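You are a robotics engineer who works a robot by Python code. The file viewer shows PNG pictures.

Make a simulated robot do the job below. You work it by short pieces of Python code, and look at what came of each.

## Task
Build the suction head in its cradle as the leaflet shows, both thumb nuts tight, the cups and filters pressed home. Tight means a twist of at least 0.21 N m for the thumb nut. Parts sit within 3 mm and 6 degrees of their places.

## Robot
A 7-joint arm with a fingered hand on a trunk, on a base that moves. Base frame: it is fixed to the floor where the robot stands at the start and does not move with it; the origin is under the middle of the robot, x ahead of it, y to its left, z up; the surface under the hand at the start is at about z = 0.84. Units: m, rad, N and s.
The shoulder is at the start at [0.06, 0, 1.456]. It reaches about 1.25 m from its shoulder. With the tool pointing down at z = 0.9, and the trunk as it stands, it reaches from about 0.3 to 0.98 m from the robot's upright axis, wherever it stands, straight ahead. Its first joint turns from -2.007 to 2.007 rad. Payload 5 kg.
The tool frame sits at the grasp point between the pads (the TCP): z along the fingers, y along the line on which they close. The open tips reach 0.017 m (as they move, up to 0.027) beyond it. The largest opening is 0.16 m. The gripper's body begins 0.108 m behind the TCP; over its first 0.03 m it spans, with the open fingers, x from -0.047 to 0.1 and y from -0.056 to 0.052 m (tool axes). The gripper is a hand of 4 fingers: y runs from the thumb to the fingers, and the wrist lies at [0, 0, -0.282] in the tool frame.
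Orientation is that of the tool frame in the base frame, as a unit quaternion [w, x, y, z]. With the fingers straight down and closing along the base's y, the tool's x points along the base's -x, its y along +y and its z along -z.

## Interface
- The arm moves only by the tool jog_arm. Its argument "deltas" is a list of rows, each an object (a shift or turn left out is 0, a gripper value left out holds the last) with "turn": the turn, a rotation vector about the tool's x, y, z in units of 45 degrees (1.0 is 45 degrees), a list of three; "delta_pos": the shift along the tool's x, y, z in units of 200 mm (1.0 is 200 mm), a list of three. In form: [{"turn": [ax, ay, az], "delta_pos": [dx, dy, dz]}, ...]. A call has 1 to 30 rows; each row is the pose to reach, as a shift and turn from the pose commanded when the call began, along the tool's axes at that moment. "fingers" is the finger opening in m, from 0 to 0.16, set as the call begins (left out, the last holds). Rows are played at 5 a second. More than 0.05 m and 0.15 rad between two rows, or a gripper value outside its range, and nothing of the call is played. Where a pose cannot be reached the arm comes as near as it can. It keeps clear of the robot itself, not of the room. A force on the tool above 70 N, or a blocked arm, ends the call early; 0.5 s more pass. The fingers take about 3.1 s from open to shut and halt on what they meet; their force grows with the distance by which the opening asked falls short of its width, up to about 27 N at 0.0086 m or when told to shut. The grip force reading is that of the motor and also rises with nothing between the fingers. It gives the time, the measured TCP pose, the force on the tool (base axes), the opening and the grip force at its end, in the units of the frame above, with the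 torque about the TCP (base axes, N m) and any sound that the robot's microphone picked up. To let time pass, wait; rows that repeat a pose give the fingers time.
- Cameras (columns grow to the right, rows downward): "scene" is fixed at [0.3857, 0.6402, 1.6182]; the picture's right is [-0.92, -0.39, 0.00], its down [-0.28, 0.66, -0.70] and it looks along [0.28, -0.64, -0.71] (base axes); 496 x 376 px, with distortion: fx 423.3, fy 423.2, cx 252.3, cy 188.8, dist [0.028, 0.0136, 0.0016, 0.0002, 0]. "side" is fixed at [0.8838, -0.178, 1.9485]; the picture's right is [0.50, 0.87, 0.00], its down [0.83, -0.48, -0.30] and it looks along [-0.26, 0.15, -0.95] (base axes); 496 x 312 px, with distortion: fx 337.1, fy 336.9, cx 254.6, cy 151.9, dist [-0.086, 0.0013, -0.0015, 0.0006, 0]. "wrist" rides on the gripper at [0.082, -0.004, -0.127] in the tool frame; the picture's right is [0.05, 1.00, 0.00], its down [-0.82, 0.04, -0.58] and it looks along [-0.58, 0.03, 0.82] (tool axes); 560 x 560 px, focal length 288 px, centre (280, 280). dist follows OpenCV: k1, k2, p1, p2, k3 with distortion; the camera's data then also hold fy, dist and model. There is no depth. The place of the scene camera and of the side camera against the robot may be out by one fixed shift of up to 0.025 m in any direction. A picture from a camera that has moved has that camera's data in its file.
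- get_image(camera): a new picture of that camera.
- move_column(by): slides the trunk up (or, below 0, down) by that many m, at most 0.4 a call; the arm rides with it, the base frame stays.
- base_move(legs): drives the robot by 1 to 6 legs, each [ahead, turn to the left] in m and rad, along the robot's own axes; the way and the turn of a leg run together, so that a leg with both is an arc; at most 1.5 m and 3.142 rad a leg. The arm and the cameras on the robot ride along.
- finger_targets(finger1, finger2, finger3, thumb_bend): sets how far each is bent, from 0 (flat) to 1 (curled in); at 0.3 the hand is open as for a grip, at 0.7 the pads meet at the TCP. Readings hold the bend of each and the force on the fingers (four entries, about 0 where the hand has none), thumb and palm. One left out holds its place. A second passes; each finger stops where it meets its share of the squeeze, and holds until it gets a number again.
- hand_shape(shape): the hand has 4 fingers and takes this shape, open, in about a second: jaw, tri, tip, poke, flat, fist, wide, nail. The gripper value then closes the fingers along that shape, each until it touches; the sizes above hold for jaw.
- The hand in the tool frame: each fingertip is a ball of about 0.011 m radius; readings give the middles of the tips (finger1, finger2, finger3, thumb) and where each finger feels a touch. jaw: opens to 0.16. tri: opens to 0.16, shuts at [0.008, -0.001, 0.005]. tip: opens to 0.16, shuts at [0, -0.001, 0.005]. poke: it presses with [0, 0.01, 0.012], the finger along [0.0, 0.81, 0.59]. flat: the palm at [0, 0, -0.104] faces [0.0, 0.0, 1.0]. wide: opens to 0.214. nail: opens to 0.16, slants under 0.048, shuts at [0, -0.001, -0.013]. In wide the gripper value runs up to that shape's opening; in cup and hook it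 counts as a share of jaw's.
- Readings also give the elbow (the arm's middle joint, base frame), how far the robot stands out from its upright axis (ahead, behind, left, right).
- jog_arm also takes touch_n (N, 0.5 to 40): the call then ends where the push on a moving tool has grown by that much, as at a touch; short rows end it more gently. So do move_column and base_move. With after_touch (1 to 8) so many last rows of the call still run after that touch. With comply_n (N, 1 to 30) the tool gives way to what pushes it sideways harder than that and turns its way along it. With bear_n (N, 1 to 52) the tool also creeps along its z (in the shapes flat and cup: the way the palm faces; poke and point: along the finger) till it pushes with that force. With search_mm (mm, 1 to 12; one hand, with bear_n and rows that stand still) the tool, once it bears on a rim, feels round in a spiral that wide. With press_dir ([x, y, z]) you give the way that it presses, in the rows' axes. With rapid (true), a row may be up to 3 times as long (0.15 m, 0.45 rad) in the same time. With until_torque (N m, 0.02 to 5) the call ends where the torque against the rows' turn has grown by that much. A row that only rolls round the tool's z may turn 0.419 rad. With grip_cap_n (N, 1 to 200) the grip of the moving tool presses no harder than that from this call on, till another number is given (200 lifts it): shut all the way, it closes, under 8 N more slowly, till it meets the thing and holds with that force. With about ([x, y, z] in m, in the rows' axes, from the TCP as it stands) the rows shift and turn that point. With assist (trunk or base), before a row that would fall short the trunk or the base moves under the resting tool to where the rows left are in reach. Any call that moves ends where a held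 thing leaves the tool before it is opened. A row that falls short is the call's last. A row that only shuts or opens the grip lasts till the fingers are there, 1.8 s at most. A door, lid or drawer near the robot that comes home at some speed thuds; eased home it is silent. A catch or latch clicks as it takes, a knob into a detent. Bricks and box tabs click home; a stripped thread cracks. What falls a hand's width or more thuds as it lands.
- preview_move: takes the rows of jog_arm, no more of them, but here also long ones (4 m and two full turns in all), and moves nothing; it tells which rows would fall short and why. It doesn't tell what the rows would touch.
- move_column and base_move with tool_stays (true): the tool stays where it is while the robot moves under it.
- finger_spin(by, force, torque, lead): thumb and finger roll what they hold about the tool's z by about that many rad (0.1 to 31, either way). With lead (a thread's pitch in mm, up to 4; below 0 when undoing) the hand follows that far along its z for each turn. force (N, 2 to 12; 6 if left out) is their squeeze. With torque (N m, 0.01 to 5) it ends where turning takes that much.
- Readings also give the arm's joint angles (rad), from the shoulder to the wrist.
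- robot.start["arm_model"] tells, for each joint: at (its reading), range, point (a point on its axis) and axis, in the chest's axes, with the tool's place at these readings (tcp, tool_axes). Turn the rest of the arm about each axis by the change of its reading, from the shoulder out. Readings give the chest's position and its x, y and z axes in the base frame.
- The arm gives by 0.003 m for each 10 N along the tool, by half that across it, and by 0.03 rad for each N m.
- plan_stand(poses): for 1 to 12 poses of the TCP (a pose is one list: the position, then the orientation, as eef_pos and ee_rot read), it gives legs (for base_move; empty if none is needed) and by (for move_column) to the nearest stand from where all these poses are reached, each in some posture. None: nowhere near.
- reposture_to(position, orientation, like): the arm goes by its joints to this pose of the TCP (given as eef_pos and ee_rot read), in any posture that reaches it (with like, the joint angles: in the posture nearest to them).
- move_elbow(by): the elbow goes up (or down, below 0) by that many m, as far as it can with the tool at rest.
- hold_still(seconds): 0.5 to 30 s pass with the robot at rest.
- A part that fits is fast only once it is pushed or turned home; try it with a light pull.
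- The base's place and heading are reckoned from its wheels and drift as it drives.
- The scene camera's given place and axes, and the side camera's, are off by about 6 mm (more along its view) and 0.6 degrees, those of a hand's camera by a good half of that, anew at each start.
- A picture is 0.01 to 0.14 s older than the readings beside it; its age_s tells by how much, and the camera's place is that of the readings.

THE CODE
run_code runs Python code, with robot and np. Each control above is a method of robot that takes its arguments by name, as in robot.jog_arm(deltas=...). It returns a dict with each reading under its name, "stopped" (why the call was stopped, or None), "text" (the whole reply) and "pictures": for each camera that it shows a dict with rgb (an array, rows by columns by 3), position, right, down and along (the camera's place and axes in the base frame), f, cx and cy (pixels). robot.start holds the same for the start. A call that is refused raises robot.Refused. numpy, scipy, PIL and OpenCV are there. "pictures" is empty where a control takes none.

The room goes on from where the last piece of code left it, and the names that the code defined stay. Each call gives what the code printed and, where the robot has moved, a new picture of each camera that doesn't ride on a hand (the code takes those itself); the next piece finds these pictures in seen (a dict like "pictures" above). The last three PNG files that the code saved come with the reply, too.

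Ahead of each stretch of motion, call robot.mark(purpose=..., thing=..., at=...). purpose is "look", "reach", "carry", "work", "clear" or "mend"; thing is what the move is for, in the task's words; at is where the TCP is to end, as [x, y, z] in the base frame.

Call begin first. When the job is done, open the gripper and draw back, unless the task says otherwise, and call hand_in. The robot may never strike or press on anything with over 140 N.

Request:
begin()

```text
The code runs in /workdir/runs/start0.
t: 0.0
eef_pos: [0.5104, -0.3214, 1.0782]
ee_rot: [0.0, 0.0, 1.0, 0.0]
contact_force: [0.6, 0.5, -0.4]
torque: [0.01, -0.03, -0.01]
gripper_width: 0.1598
gripper_force: 0.1
shape: jaw
bend: [0.3, 0.3, 0.3, 0.3]
finger forces: [0.0, 0.0, 0.0, 0.1, 0.0, 0.1]
fingertips: [[0.0295, 0.0906, 0.0067], [0.0001, 0.0899, 0.0073], [-0.0289, 0.0906, 0.0067], [-0.0002, -0.0915, 0.0045]]
joint angles: [0.7, 0.763, 0.098, 2.082, -0.229, 0.305, -1.983]
elbow: [0.3514, -0.2409, 1.7859]
trunk travel left (down, up): [-0.811, 0.179]
robot x, y, heading: [0.0007, -0.0017, -0.0]
stands out: [0.575, 0.31, 0.35, 0.428]
chest position: [0.0008, 0.0004, 1.4551]
chest axes: [[1.0, 0.0, -0.0001], [0.0, 1.0, 0.0001], [0.0001, -0.0001, 1.0]]
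at 0 s; pictures: scene, side
```

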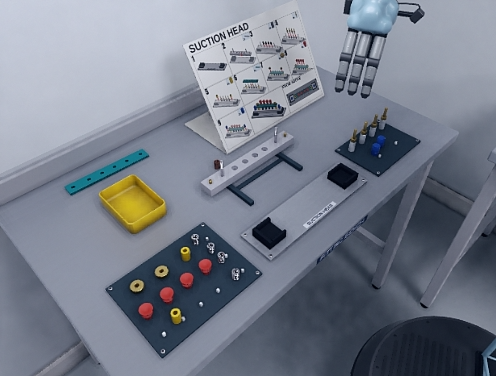

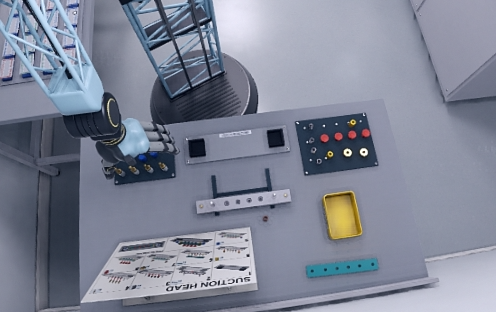

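```python
import numpy as np, cv2
from PIL import Image
print(robot.start.keys())
for k,v in robot.start['pictures'].items():
    print(k,{kk:(vv if kk!='rgb' else vv.shape) for kk,vv in v.items()})
def up(img,box=None,s=3,name='a.png'):
    if box: img=img[box[1]:box[3],box[0]:box[2]]
    im=cv2.resize(img,None,fx=s,fy=s,interpolation=cv2.INTER_CUBIC)
    Image.fromarray(im).save(name)
r=robot.get_image(camera='wrist')
print(r.keys())
w=r['pictures']['wrist']
print({kk:(vv if kk!='rgb' else vv.shape) for kk,vv in w.items()})
up(w['rgb'],None,2,'w.png')
up(robot.start['pictures']['scene']['rgb'],(170,0,340,160),7,'a.png')
up(robot.start['pictures']['side']['rgb'],(70,215,270,312),6,'b.png')
print(robot.start['arm_model'])
```

```text
dict_keys(['stopped', 'text', 't', 'eef_pos', 'ee_rot', 'contact_force', 'torque', 'gripper_width', 'gripper_force', 'shape', 'bend', 'finger forces', 'fingertips', 'joint angles', 'elbow', 'trunk travel left (down, up)', 'robot x, y, heading', 'stands out', 'chest position', 'chest axes', 'pictures', 'arm_model'])
scene {'position': array([0.3857, 0.6402, 1.6182]), 'right': array([-0.9189, -0.3946,  0.    ]), 'down': array([-0.2813,  0.6551, -0.7012]), 'along': array([ 0.2767, -0.6443, -0.7129]), 'f': 423.3, 'cx': 252.3, 'cy': 188.8, 'fy': 423.2, 'dist': array([0.028 , 0.0136, 0.0016, 0.0002, 0.    ]), 'model': 'radial', 'age_s': 0.113, 'rgb': (376, 496, 3)}
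wrist {'position': array([ 0.4296, -0.3254,  1.2054]), 'right': array([-5.140e-02,  9.987e-01,  1.000e-04]), 'down': array([0.816 , 0.042 , 0.5766]), 'along': array([ 0.5759,  0.0298, -0.817 ]), 'f': 288.0, 'cx': 280.0, 'cy': 280.0, 'age_s': 0.029, 'rgb': (560, 560, 3)}
side {'position': array([ 0.8838, -0.178 ,  1.9485]), 'right': array([0.5009, 0.8655, 0.    ]), 'down': array([ 0.8251, -0.4775, -0.3018]), 'along': array([-0.2612,  0.1512, -0.9534]), 'f': 337.1, 'cx': 254.6, 'cy': 151.9, 'fy': 336.9, 'dist': array([-0.086 ,  0.0013, -0.0015,  0.0006,  0.    ]), 'model': 'radial', 'age_s': 0.104, 'rgb': (312, 496, 3)}
dict_keys(['stopped', 'text', 'taken', 'pictures'])
{'position': array([ 0.4296, -0.3254,  1.2054]), 'right': array([-5.140e-02,  9.987e-01,  1.000e-04]), 'down': array([0.816 , 0.042 , 0.5766]), 'along': array([ 0.5759,  0.0298, -0.817 ]), 'f': 288.0, 'cx': 280.0, 'cy': 280.0, 'age_s': 0.029, 'rgb': (560, 560, 3)}
{'at': [0.70058, 0.76306, 0.09844, 2.08218, -0.22864, 0.30613, -1.98182], 'range': [[-1.95477, 1.95477], [-0.31416, 2.70526], [-2.56563, 2.56563], [0.03491, 2.56563], [-2.86234, 2.86234], [-2.00713, 2.00713], [-3.00197, 3.00197]], 'point': [[0.0599, 0.0001, -0.0999], [0.0599, 0.0001, 0.0001], [0.139, -0.0666, 0.1083], [0.3501, -0.239, 0.3312], [0.4237, -0.2818, 0.2033], [0.5103, -0.3197, -0.0955], [0.5103, -0.3197, -0.1655]], 'axis': [[0.0001, -0.0001, -1.0], [0.6446, 0.7645, 0.0], [0.5284, -0.4455, 0.7228], [0.5872, 0.8066, 0.0679], [0.2762, -0.1208, -0.9535], [0.3995, 0.9167, -0.0004], [0.0, -0.0004, -1.0]], 'slides': [False, False, False, False, False, False, False], 'tcp': [0.5103, -0.3198, -0.3772], 'tool_axes': [[-1.0, -0.0001, 0.0], [-0.0001, 1.0, -0.0004], [0.0, -0.0004, -1.0]]}
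at 0 s; pictures: w.png, a.png, b.png
```

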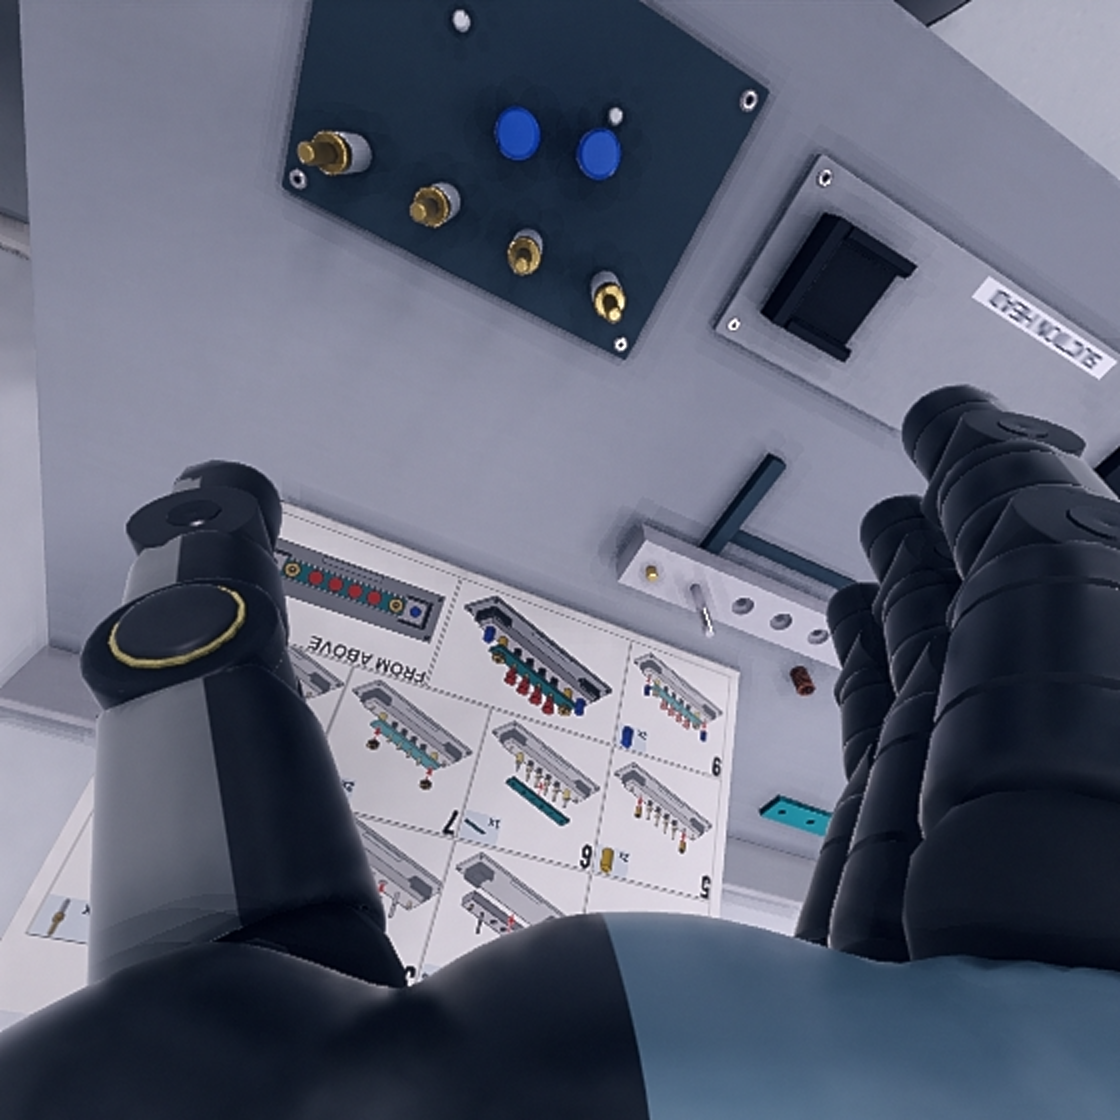

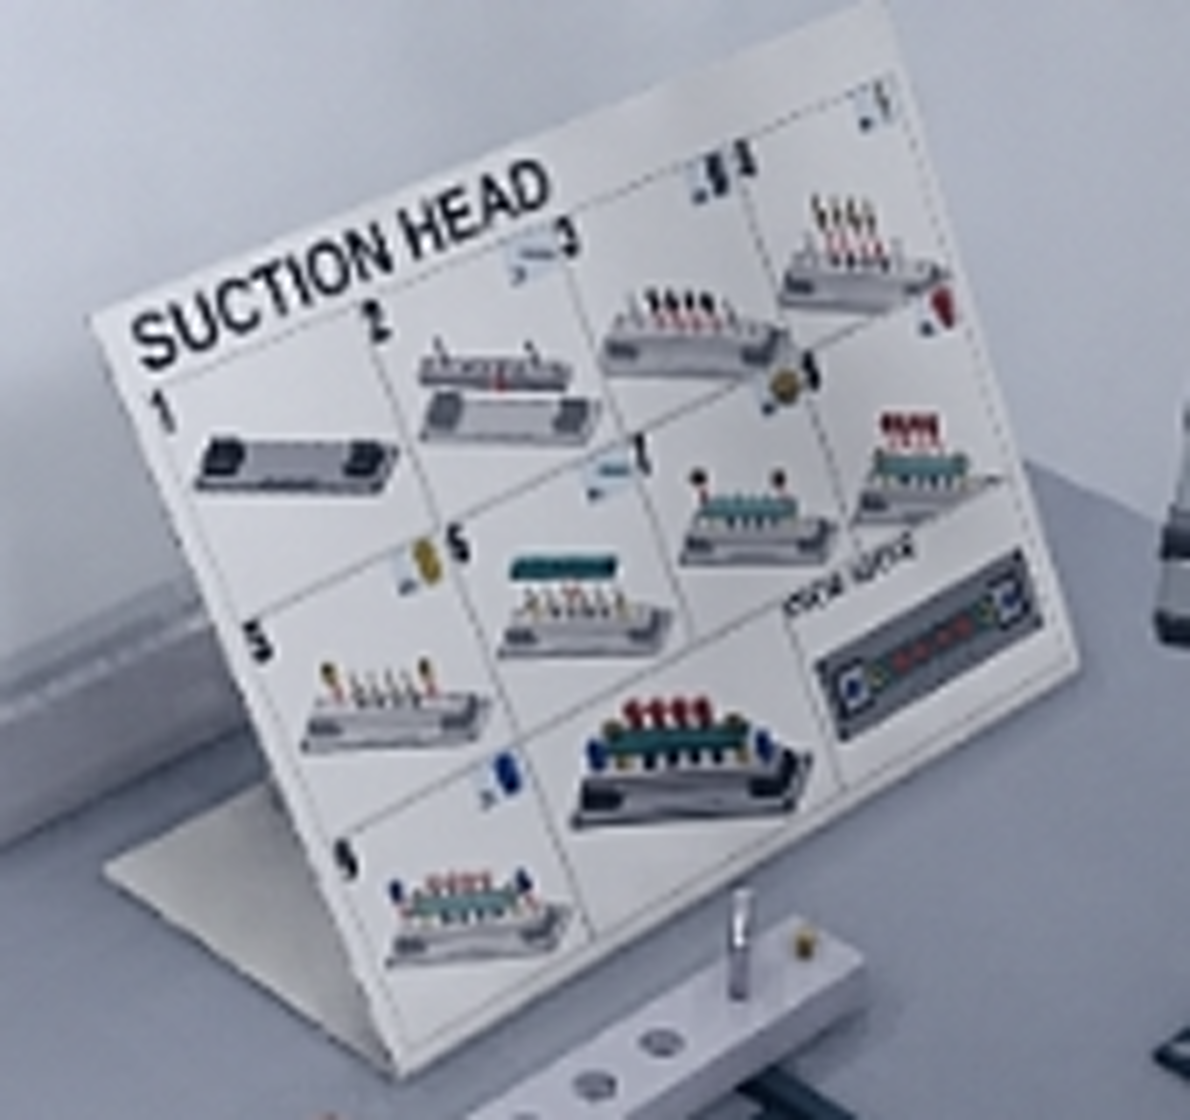

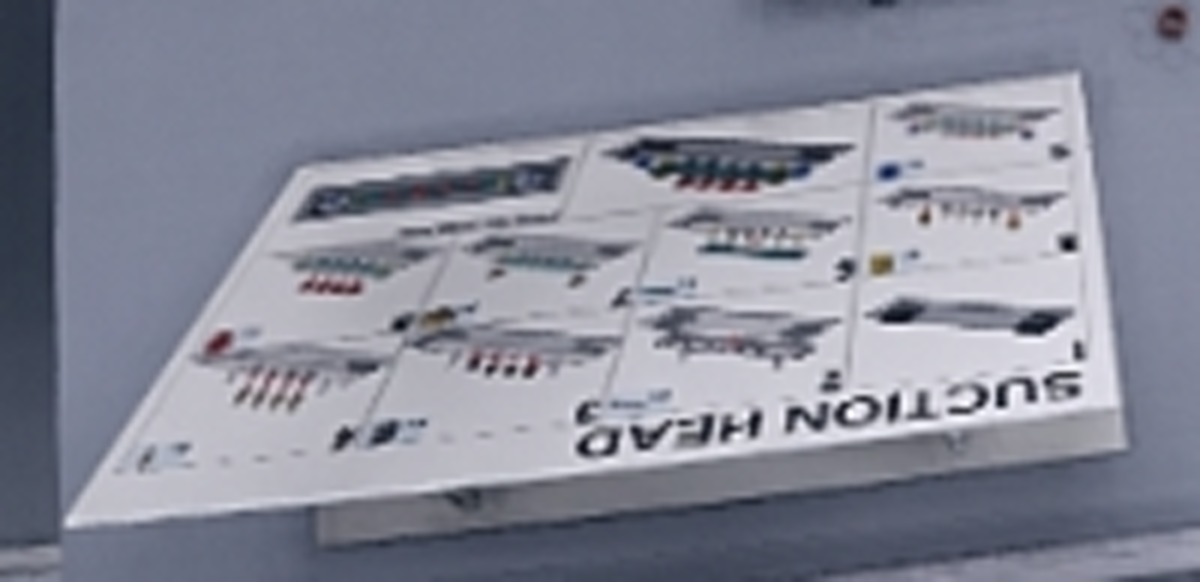

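```python
S0=robot.start['pictures']['scene']; D0=robot.start['pictures']['side']; W0=w
def avg(cam,n=6):
    ims=[];p=None
    for i in range(n):
        p=robot.get_image(camera=cam)['pictures'][cam]; ims.append(p['rgb'].astype(np.float32))
    p=dict(p); p['rgb']=np.clip(np.mean(ims,0),0,255).astype(np.uint8); return p
S0=avg('scene');D0=avg('side');W0=avg('wrist')
up(S0['rgb'],(90,200,280,365),6,'a.png')
up(S0['rgb'],(185,100,430,270),5,'b.png')
up(D0['rgb'],(170,100,400,290),5,'c.png')
```

```text
at 0 s; pictures: a.png, b.png, c.png
```

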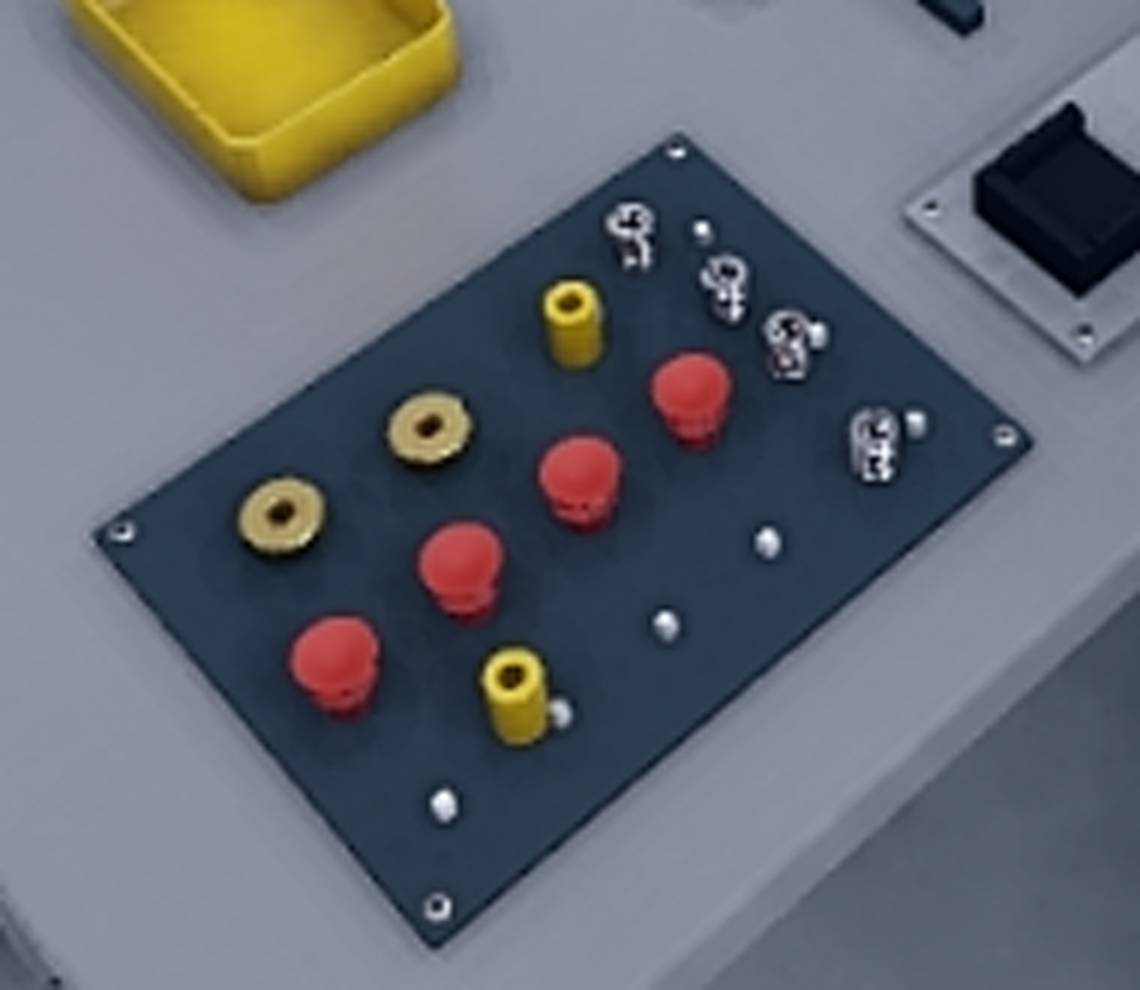

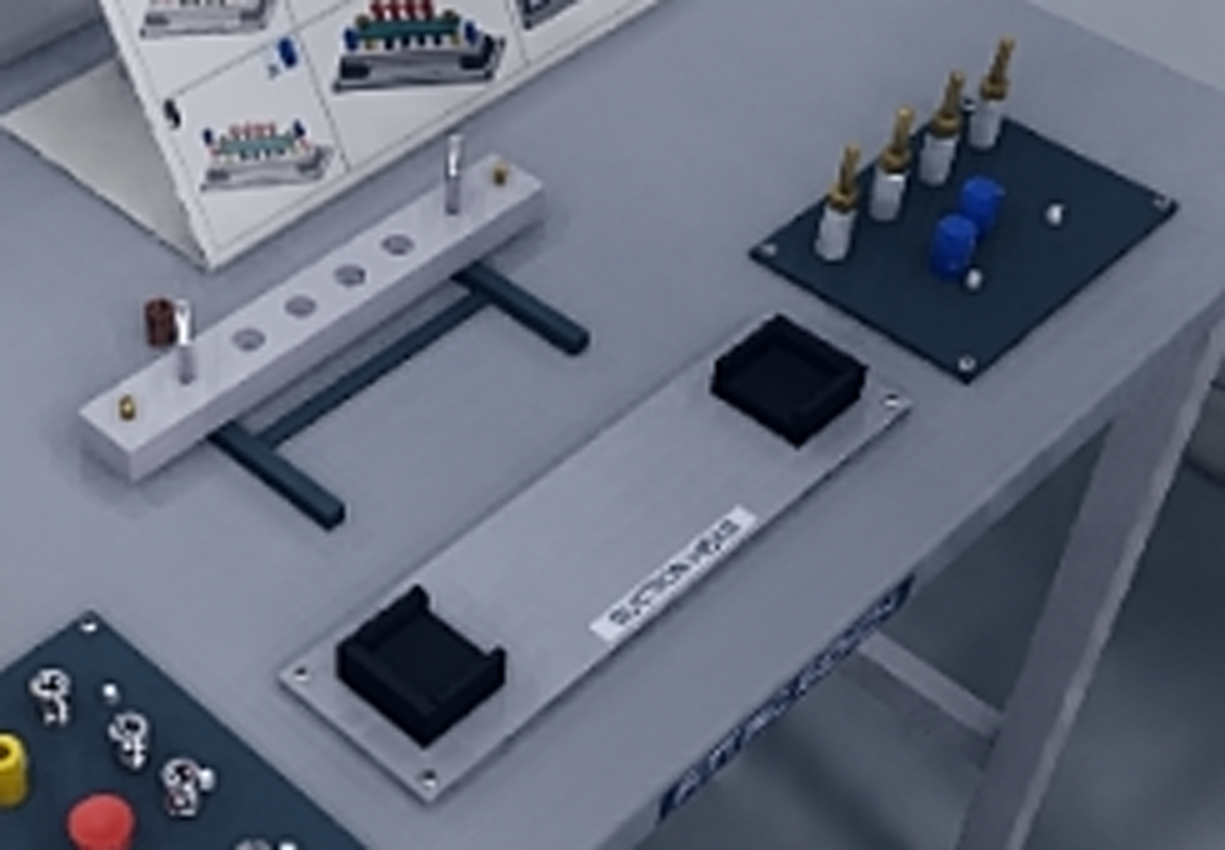

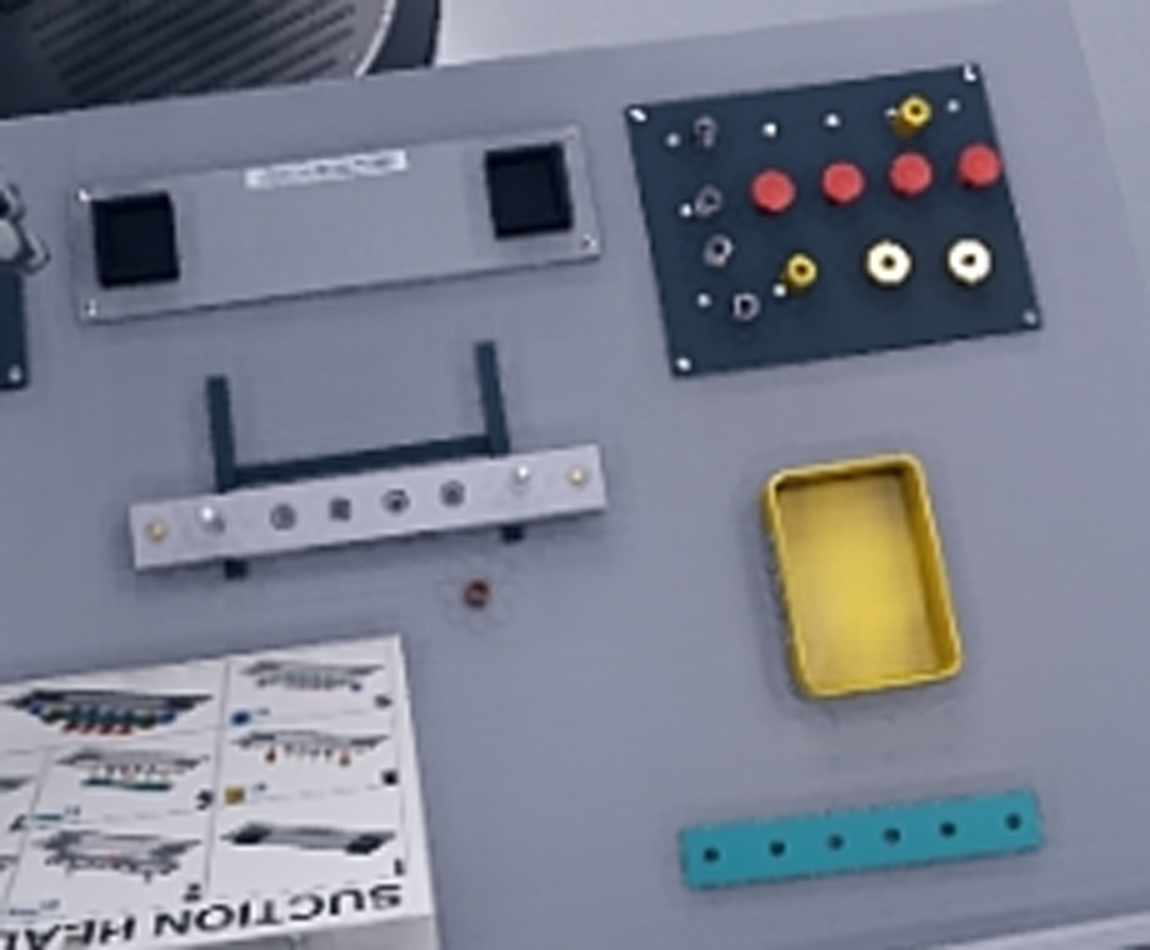

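```python
from scipy.spatial.transform import Rotation as Rot
from scipy.optimize import least_squares
def camR(p): return np.array([p['right'],p['down'],p['along']],float)
def Kd(p):
    K=np.array([[p['f'],0,p['cx']],[0,p.get('fy',p['f']),p['cy']],[0,0,1.]])
    return K,np.array(p.get('dist',np.zeros(5)),float)
def ray(p,uv):
    K,d=Kd(p)
    n=cv2.undistortPoints(np.array([[uv]],float),K,d)[0,0]
    v=camR(p).T@np.array([n[0],n[1],1.]); return v/np.linalg.norm(v)
def bp(p,uv,z):
    v=ray(p,uv); o=np.array(p['position']); return o+v*(z-o[2])/v[2]
def proj(p,X):
    K,d=Kd(p); X=np.atleast_2d(X)
    c=(X-np.array(p['position']))@camR(p).T
    uv,_=cv2.projectPoints(c.astype(float),np.zeros(3),np.zeros(3),K,d)
    return uv[:,0,:] if len(X)>1 else uv[0,0]
def tri(obs):
    A=np.zeros((3,3));b=np.zeros(3)
    for p,uv in obs:
        v=ray(p,uv);M=np.eye(3)-np.outer(v,v);A+=M;b+=M@np.array(p['position'])
    X=np.linalg.solve(A,b)
    return X,[np.round(proj(p,X)-np.array(uv),1) for p,uv in obs]
np.set_printoptions(precision=4,suppress=True,linewidth=150)
def cz(box,s,xy): return ((xy[0]+.5)/s-.5+box[0],(xy[1]+.5)/s-.5+box[1])
sa=lambda x,y:cz((90,200),6,(x,y)); sb=lambda x,y:cz((185,100),5,(x,y)); dc=lambda x,y:cz((170,100),5,(x,y)); ww=lambda x,y:cz((0,0),2,(x,y))
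pts={'cr_a':[(S0,sb(300,672)),(D0,dc(590,242))],
'cr_b':[(S0,sb(428,779)),(D0,dc(569,136))],
'cr_c':[(S0,sb(891,401)),(D0,dc(85,195)),(W0,ww(825,177))],
'cr_d':[(D0,dc(91,308)),(W0,ww(734,324))],
'tA1':[(S0,sa(677,151)),(D0,dc(684,363))],
'tA2':[(S0,sa(1004,435)),(D0,dc(637,115))],
'tA3':[(S0,sa(437,906)),(D0,dc(970,72))],
'tA4':[(S0,sa(122,530)),(D0,dc(1031,318))],
'tB1':[(S0,sb(768,249)),(D0,dc(15,373)),(W0,ww(621,344))],
'tB2':[(S0,sb(966,363)),(W0,ww(749,99))],
'nipR':[(S0,sb(499,174)),(D0,dc(156,530)),(W0,ww(652,573))],
'nipL':[(S0,sb(127,405)),(D0,dc(577,476))],
'h1':[(S0,sb(397,244)),(D0,dc(284,517)),(W0,ww(743,605))],
'h2':[(S0,sb(349,275)),(D0,dc(340,509)),(W0,ww(781,620))],
'h3':[(S0,sb(300,306)),(D0,dc(396,501)),(W0,ww(818,636))],
'h4':[(S0,sb(248,339)),(D0,dc(453,493))],
'studR':[(S0,sb(456,138)),(D0,dc(208,515)),(W0,ww(710,633))],
'studL':[(S0,sb(181,303)),(D0,dc(522,473))],
'nut1':[(S0,sa(429,427)),(D0,dc(888,262))],
'nut2':[(S0,sa(281,513)),(D0,dc(969,260))],
'sp1':[(S0,sa(571,302)),(D0,dc(801,270))],
'sp2':[(S0,sa(513,675)),(D0,dc(914,111))],
'cup1':[(S0,sa(691,385)),(D0,dc(773,190))],
'cup2':[(S0,sa(580,469)),(D0,dc(843,182))],
'cup3':[(S0,sa(461,555)),(D0,dc(911,173))],
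'cup4':[(S0,sa(335,650)),(D0,dc(980,165))],
's1':[(S0,sa(630,220)),(D0,dc(745,305))],
's2':[(S0,sa(725,271)),(D0,dc(718,249))],
's3':[(S0,sa(787,327)),(D0,dc(708,201))],
's4':[(S0,sa(873,425)),(D0,dc(706,130))],
'f1':[(S0,sb(955,227)),(W0,ww(598,154))],
'f2':[(S0,sb(984,188)),(W0,ww(517,133))],
'st1':[(S0,sb(851,150)),(W0,ww(613,315))],
'st2':[(S0,sb(904,112)),(W0,ww(523,268))],
'st3':[(S0,sb(956,75)),(W0,ww(419,211))],
'st4':[(S0,sb(1007,42)),(W0,ww(307,153))],
}
for k,o in pts.items():
    X,e=tri(o);print(k,X,e)
up(np.ascontiguousarray(W0['rgb'][::-1,::-1]),(180,70,440,320),5,'a.png')
up(S0['rgb'],(50,135,180,245),8,'b.png')
up(W0['rgb'],(130,0,400,200),4,'c.png')
```

```text
cr_a [0.6342 0.0982 0.8677] [array([ 1.3, -0.2]), array([0.8, 0.4])]
cr_b [0.5606 0.1272 0.8641] [array([ 1.4, -0.2]), array([0.8, 0.5])]
cr_c [ 0.4307 -0.1879  0.8589] [array([0.9, 0.2]), array([-0.4,  1.6]), array([ 5.1, -1.5])]
cr_d [ 0.5024 -0.2194  0.8582] [array([-0.4,  0.8]), array([ 2.7, -1.2])]
tA1 [0.7362 0.1089 0.8634] [array([ 1.1, -0.1]), array([0.7, 0.4])]
tA2 [0.5707 0.1768 0.8631] [array([ 1.5, -0.2]), array([0.8, 0.5])]
tA3 [0.6617 0.3984 0.8669] [array([ 2.1, -0.3]), array([1. , 0.4])]
tA4 [0.8288 0.3294 0.8651] [array([ 1.5, -0.1]), array([0.9, 0.3])]
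tB1 [ 0.519  -0.283   0.8581] [array([ 1.4, -0. ]), array([0.1, 1.1]), array([2. , 0.8])]
tB2 [ 0.4036 -0.2367  0.8542] [array([ 0., -0.]), array([ 0., -0.])]
nipR [ 0.6651 -0.2479  0.8874] [array([1.8, 0.9]), array([-0.1,  1.1]), array([1.5, 2.5])]
nipL [0.7689 0.002  0.8972] [array([ 1.1, -0.1]), array([0.8, 0.4])]
h1 [ 0.6965 -0.1748  0.8812] [array([1.7, 1.5]), array([-0.5,  1.1]), array([1.8, 3.1])]
h2 [ 0.7102 -0.1418  0.8805] [array([1.8, 1.6]), array([-0.5,  1.4]), array([2.2, 3.1])]
h3 [ 0.7241 -0.1088  0.8808] [array([1.8, 1.6]), array([-0.5,  1.5]), array([2.6, 2.9])]
h4 [ 0.7381 -0.0706  0.8908] [array([ 1. , -0.2]), array([0.7, 0.4])]
studR [ 0.6806 -0.2138  0.9302] [array([1.4, 1.3]), array([-0.3,  0.9]), array([1.4, 3. ])]
studL [ 0.755  -0.0333  0.9396] [array([ 0.9, -0.1]), array([0.7, 0.4])]
nut1 [0.7489 0.2614 0.8792] [array([ 1.5, -0.1]), array([0.8, 0.3])]
nut2 [0.7755 0.3097 0.88  ] [array([ 1.6, -0.1]), array([0.9, 0.3])]
sp1 [0.7256 0.2032 0.8901] [array([ 1.3, -0.1]), array([0.8, 0.3])]
sp2 [0.6705 0.3345 0.8905] [array([ 1.7, -0.2]), array([0.9, 0.4])]
cup1 [0.6699 0.2179 0.8912] [array([ 1.4, -0.2]), array([0.8, 0.4])]
cup2 [0.6885 0.2621 0.8912] [array([ 1.3, -0.2]), array([0.7, 0.3])]
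cup3 [0.7068 0.3056 0.8925] [array([ 1.6, -0.2]), array([0.9, 0.4])]
cup4 [0.7255 0.3499 0.8925] [array([ 1.6, -0.2]), array([0.8, 0.3])]
s1 [0.7264 0.1595 0.8849] [array([ 1.3, -0.1]), array([0.8, 0.4])]
s2 [0.6846 0.1656 0.8836] [array([ 1.3, -0.2]), array([0.8, 0.4])]
s3 [0.6531 0.1784 0.8835] [array([ 1.5, -0.2]), array([0.9, 0.4])]
s4 [0.6087 0.2044 0.8844] [array([ 1.1, -0.2]), array([0.6, 0.3])]
f1 [ 0.4295 -0.3082  0.8835] [array([0.3, 0. ]), array([-0.,  1.])]
f2 [ 0.4227 -0.3451  0.8856] [array([-0.1, -0. ]), array([-0. , -0.3])]
st1 [ 0.4903 -0.2981  0.9237] [array([0.5, 0.2]), array([-0.2,  1.7])]
st2 [ 0.4722 -0.3397  0.9258] [array([0.4, 0.1]), array([-0. ,  1.3])]
st3 [ 0.4531 -0.3829  0.927 ] [array([0.5, 0.1]), array([0.1, 1.8])]
st4 [ 0.4346 -0.4252  0.9272] [array([ 0.1, -0. ]), array([0. , 0.2])]
at 0 s; pictures: a.png, b.png, c.png
```

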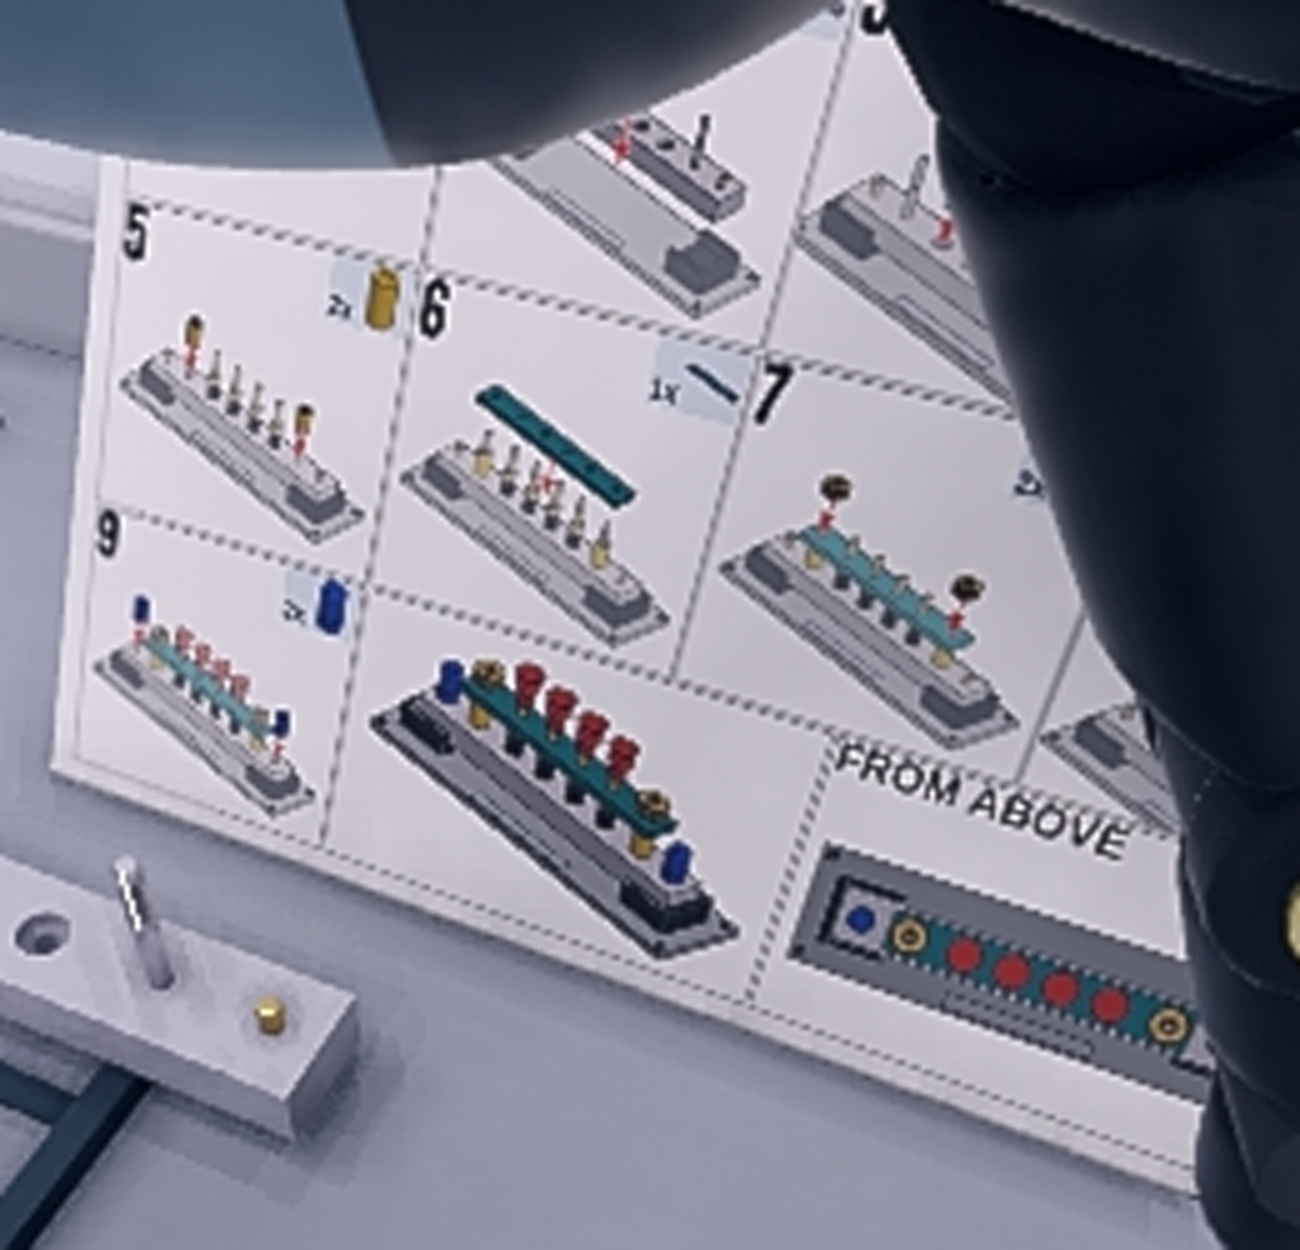

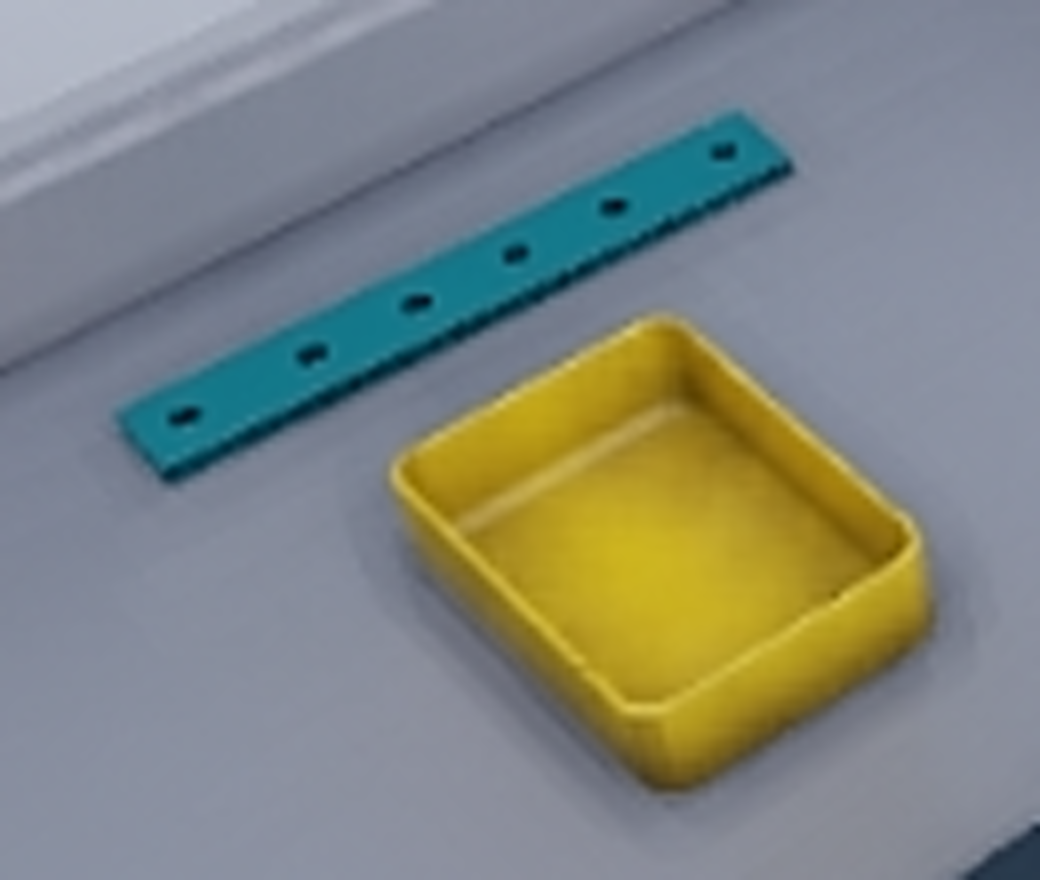

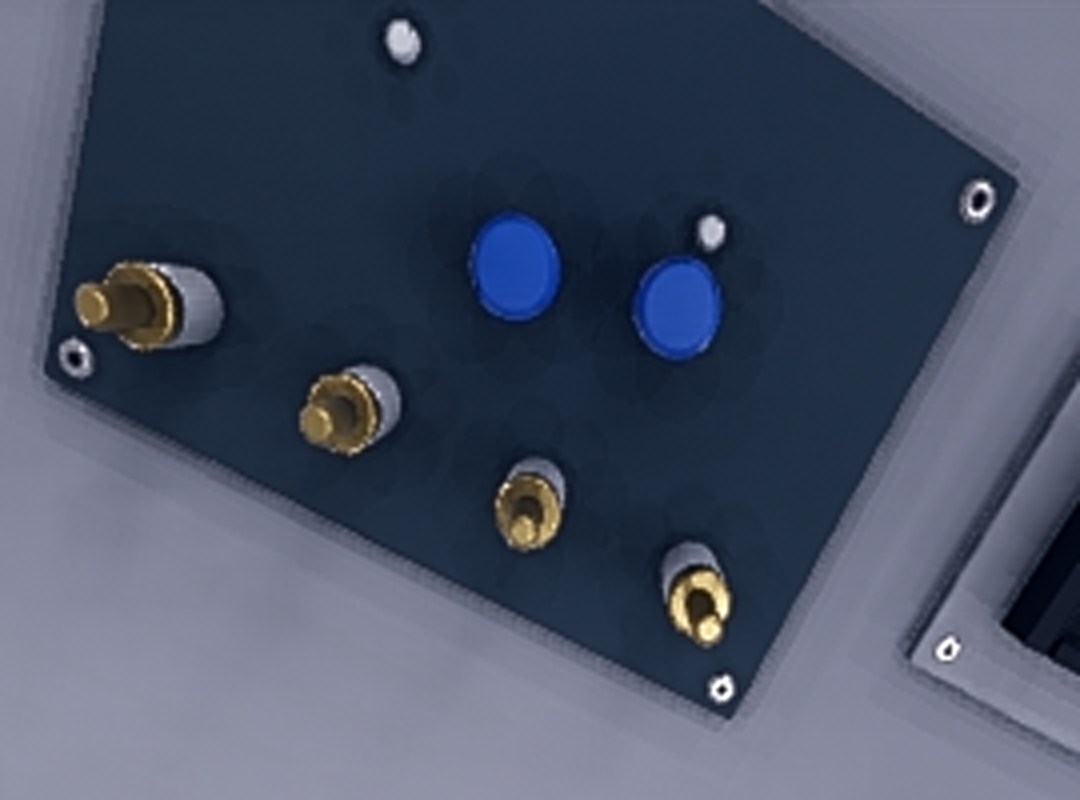

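```python
se=lambda x,y:cz((50,135),8,(x,y))
pts.update({'p1':[(S0,se(724,151)),(D0,dc(712,854))],'p2':[(S0,se(614,206)),(D0,dc(777,848))],'p3':[(S0,se(516,253)),(D0,dc(835,842))],
'p4':[(S0,se(416,302)),(D0,dc(892,835))],'p5':[(S0,se(312,353)),(D0,dc(948,829))],'p6':[(S0,se(185,415)),(D0,dc(1013,821))],
'lfBL':[(S0,cz((170,0),7,(400,1075))),(D0,cz((70,215),6,(1080,72))),(W0,ww(739,667))],
'lfTL':[(S0,cz((170,0),7,(88,318))),(D0,cz((70,215),6,(1117,408)))],
'lfBR':[(S0,cz((170,0),7,(1080,665))),(D0,cz((70,215),6,(302,168)))],
'brown':[(S0,sb(159,308)),(D0,dc(477,594))]})
U=np.array([0.384,0.923,0]);U/=np.linalg.norm(U);N=np.array([U[1],-U[0],0])
for k,o in pts.items():
    X,e=tri(o);print(k,X,'n,u',round(X@N,4),round(X@U,4))
def Rdown(yaw):
    return Rot.from_euler('z',yaw).as_matrix()@np.diag([-1.,1,-1])
def quat(R):
    q=Rot.from_matrix(R).as_quat(); return [float(q[3]),float(q[0]),float(q[1]),float(q[2])]
def q2R(q): return Rot.from_quat([q[1],q[2],q[3],q[0]]).as_matrix()
Y0=np.arctan2(N[1],N[0])-np.pi/2
print(np.degrees(Y0))
pc=(tri(pts['p3'])[0]+tri(pts['p4'])[0])/2
r=robot.plan_stand(poses=[[pc[0],pc[1],0.85]+quat(Rdown(Y0))]);print(r)
r=robot.plan_stand(poses=[[pc[0],pc[1],0.85]+quat(Rdown(Y0)),[0.532,-0.045,0.9]+quat(Rdown(Y0)),[0.532,-0.045,1.0]+quat(Rdown(Y0)),[0.4346,-0.425,0.9]+quat(Rdown(Y0)),[0.4295,-0.308,0.87]+quat(Rdown(Y0))]);print(r)
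```

```text
cr_a [0.6342 0.0982 0.8677] n,u 0.5478 0.3343
cr_b [0.5606 0.1272 0.8641] n,u 0.4687 0.3327
cr_c [ 0.4307 -0.1879  0.8589] n,u 0.4698 -0.0081
cr_d [ 0.5024 -0.2194  0.8582] n,u 0.5481 -0.0096
tA1 [0.7362 0.1089 0.8634] n,u 0.6379 0.3834
tA2 [0.5707 0.1768 0.8631] n,u 0.459 0.3825
tA3 [0.6617 0.3984 0.8669] n,u 0.4579 0.622
tA4 [0.8288 0.3294 0.8651] n,u 0.6387 0.6225
tB1 [ 0.519  -0.283   0.8581] n,u 0.5878 -0.0619
tB2 [ 0.4036 -0.2367  0.8542] n,u 0.4635 -0.0635
nipR [ 0.6651 -0.2479  0.8874] n,u 0.7093 0.0266
nipL [0.7689 0.002  0.8972] n,u 0.7092 0.2972
h1 [ 0.6965 -0.1748  0.8812] n,u 0.7102 0.1062
h2 [ 0.7102 -0.1418  0.8805] n,u 0.7102 0.1419
h3 [ 0.7241 -0.1088  0.8808] n,u 0.7103 0.1777
h4 [ 0.7381 -0.0706  0.8908] n,u 0.7086 0.2184
studR [ 0.6806 -0.2138  0.9302] n,u 0.7105 0.0641
studL [ 0.755  -0.0333  0.9396] n,u 0.7099 0.2593
nut1 [0.7489 0.2614 0.8792] n,u 0.591 0.529
nut2 [0.7755 0.3097 0.88  ] n,u 0.5971 0.5838
sp1 [0.7256 0.2032 0.8901] n,u 0.5918 0.4663
sp2 [0.6705 0.3345 0.8905] n,u 0.4906 0.5664
cup1 [0.6699 0.2179 0.8912] n,u 0.5348 0.4585
cup2 [0.6885 0.2621 0.8912] n,u 0.535 0.5064
cup3 [0.7068 0.3056 0.8925] n,u 0.5352 0.5537
cup4 [0.7255 0.3499 0.8925] n,u 0.5354 0.6018
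s1 [0.7264 0.1595 0.8849] n,u 0.6094 0.4263
s2 [0.6846 0.1656 0.8836] n,u 0.5685 0.4158
s3 [0.6531 0.1784 0.8835] n,u 0.5345 0.4156
s4 [0.6087 0.2044 0.8844] n,u 0.4835 0.4225
f1 [ 0.4295 -0.3082  0.8835] n,u 0.5149 -0.1196
f2 [ 0.4227 -0.3451  0.8856] n,u 0.5229 -0.1563
st1 [ 0.4903 -0.2981  0.9237] n,u 0.5672 -0.0869
st2 [ 0.4722 -0.3397  0.9258] n,u 0.5664 -0.1322
st3 [ 0.4531 -0.3829  0.927 ] n,u 0.5654 -0.1795
st4 [ 0.4346 -0.4252  0.9272] n,u 0.5646 -0.2256
p1 [ 1.008  -0.044   0.8663] n,u 0.9475 0.3466
p2 [ 1.026  -0.007   0.8652] n,u 0.95 0.3876
p3 [1.0413 0.0257 0.866 ] n,u 0.9515 0.4237
p4 [1.056  0.0584 0.8667] n,u 0.9525 0.4595
p5 [1.0712 0.0906 0.8666] n,u 0.9542 0.4951
p6 [1.0887 0.1286 0.8669] n,u 0.9558 0.537
lfBL [ 0.7948 -0.1472  0.85  ] n,u 0.7903 0.1694
lfTL [ 0.9357 -0.2035  1.1181] n,u 0.9421 0.1715
lfBR [ 0.6351 -0.528   0.8598] n,u 0.7892 -0.2436
brown [ 0.7989 -0.0886  0.8756] n,u 0.7716 0.2251
-112.5890038817273
{'stopped': None, 'text': 'legs: [[0.3, 0.0]]\nby: 0.0', 'legs': [[0.3, 0.0]], 'by': 0.0, 'pictures': {}}
{'stopped': None, 'text': 'legs: [[0.0, 0.644], [0.375, 0.0], [0.0, -0.644]]\nby: 0.0', 'legs': [[0.0, 0.644], [0.375, 0.0], [0.0, -0.644]], 'by': 0.0, 'pictures': {}}
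at 0 s; pictures: scene, side
```

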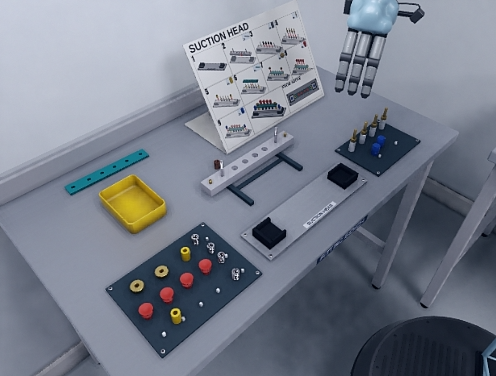

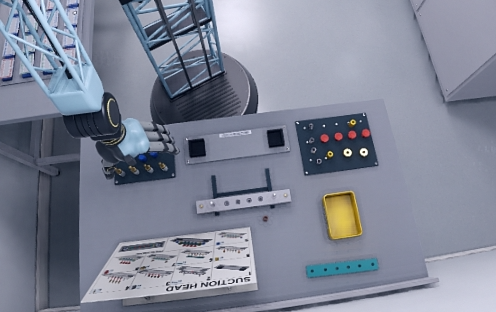

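```python
for nm,uv,z in [('leg',(378,288),0),('leg2',(424,305),0),('edgeR',(459,131),0.855),('edgeM',(300,275),0.86),('edgeL',(200,370),0.86)]:
    X=bp(S0,uv,z);print(nm,X,X@N,X@U)
up(S0['rgb'],(280,130,496,376),4,'a.png')
up(D0['rgb'],(60,0,300,200),4,'b.png')
# forward kinematics
AM=robot.start['arm_model']
def fk(q):
    R=np.eye(3);t=np.zeros(3);
    for i in range(7):
        a=np.array(AM['axis'][i],float);a/=np.linalg.norm(a);p=np.array(AM['point'][i])
        Ri=Rot.from_rotvec(a*(q[i]-AM['at'][i])).as_matrix()
        t=t+R@(p-Ri@p);R=R@Ri
    return R@np.array(AM['tcp'])+t,R@np.array(AM['tool_axes']).T
print(fk(robot.start['joint angles']))
P0=np.array(robot.start['eef_pos']);R0=q2R(robot.start['ee_rot'])
def row(P,R,P0,R0):
    return {'delta_pos':(R0.T@(np.array(P)-P0)/0.2).tolist(),'turn':(Rot.from_matrix(R0.T@R).as_rotvec()/(np.pi/4)).tolist()}
for dx in [0.10,0.14]:
    r=robot.preview_move(deltas=[row([0.6,-0.1,1.05],Rdown(Y0),P0,R0),row([1.05-dx,0.042,0.95],Rdown(Y0),P0,R0),row([1.05-dx,0.042,0.84],Rdown(Y0),P0,R0),row([0.532-dx,-0.045,1.0],Rdown(Y0),P0,R0),row([0.48-dx,-0.17,0.9],Rdown(Y0),P0,R0),row([0.4346-dx,-0.425,0.9],Rdown(Y0),P0,R0),row([0.4295-dx,-0.308,0.86],Rdown(Y0),P0,R0),row([0.4295-dx,-0.308,1.0],Rdown(Y0),P0,R0),row([0.7755-dx,0.31,0.95],Rdown(Y0),P0,R0),row([0.7755-dx,0.31,0.85],Rdown(Y0),P0,R0)])
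    print(dx,r)
```

```text
leg [ 0.2743 -0.483   0.    ] 0.4388393829853329 -0.3405911304661182
leg2 [ 0.0824 -0.4789  0.    ] 0.25999964718444385 -0.4105126414451746
edgeR [ 0.2247 -0.5023  0.855 ] 0.4004163906466094 -0.377484423903573
edgeM [0.4887 0.1477 0.86  ] 0.3945115491032801 0.3241214994617826
edgeL [0.5882 0.4019 0.86  ] 0.38869719446939266 0.5970396653052072
(array([ 0.5107, -0.32  , -0.3771]), array([[-1.    , -0.0019,  0.001 ],
       [-0.0019,  1.    , -0.0013],
       [-0.001 , -0.0013, -1.    ]]))
0.1 {'stopped': None, 'text': 'every row is in reach\nfingertips at the last pose, as now bent (base frame): [[0.77, 0.305, 0.843], [0.758, 0.277, 0.843], [0.747, 0.249, 0.843], [0.59, 0.347, 0.846]]', 'every row is in reach': '', 'fingertips at the last pose, as now bent (base frame)': [[0.77, 0.305, 0.843], [0.758, 0.277, 0.843], [0.747, 0.249, 0.843], [0.59, 0.347, 0.846]], 'pictures': {}}
0.14 {'stopped': None, 'text': 'every row is in reach\nfingertips at the last pose, as now bent (base frame): [[0.73, 0.305, 0.843], [0.718, 0.277, 0.843], [0.707, 0.249, 0.843], [0.55, 0.347, 0.846]]', 'every row is in reach': '', 'fingertips at the last pose, as now bent (base frame)': [[0.73, 0.305, 0.843], [0.718, 0.277, 0.843], [0.707, 0.249, 0.843], [0.55, 0.347, 0.846]], 'pictures': {}}
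at 0 s; pictures: scene, side, a.png, b.png
```

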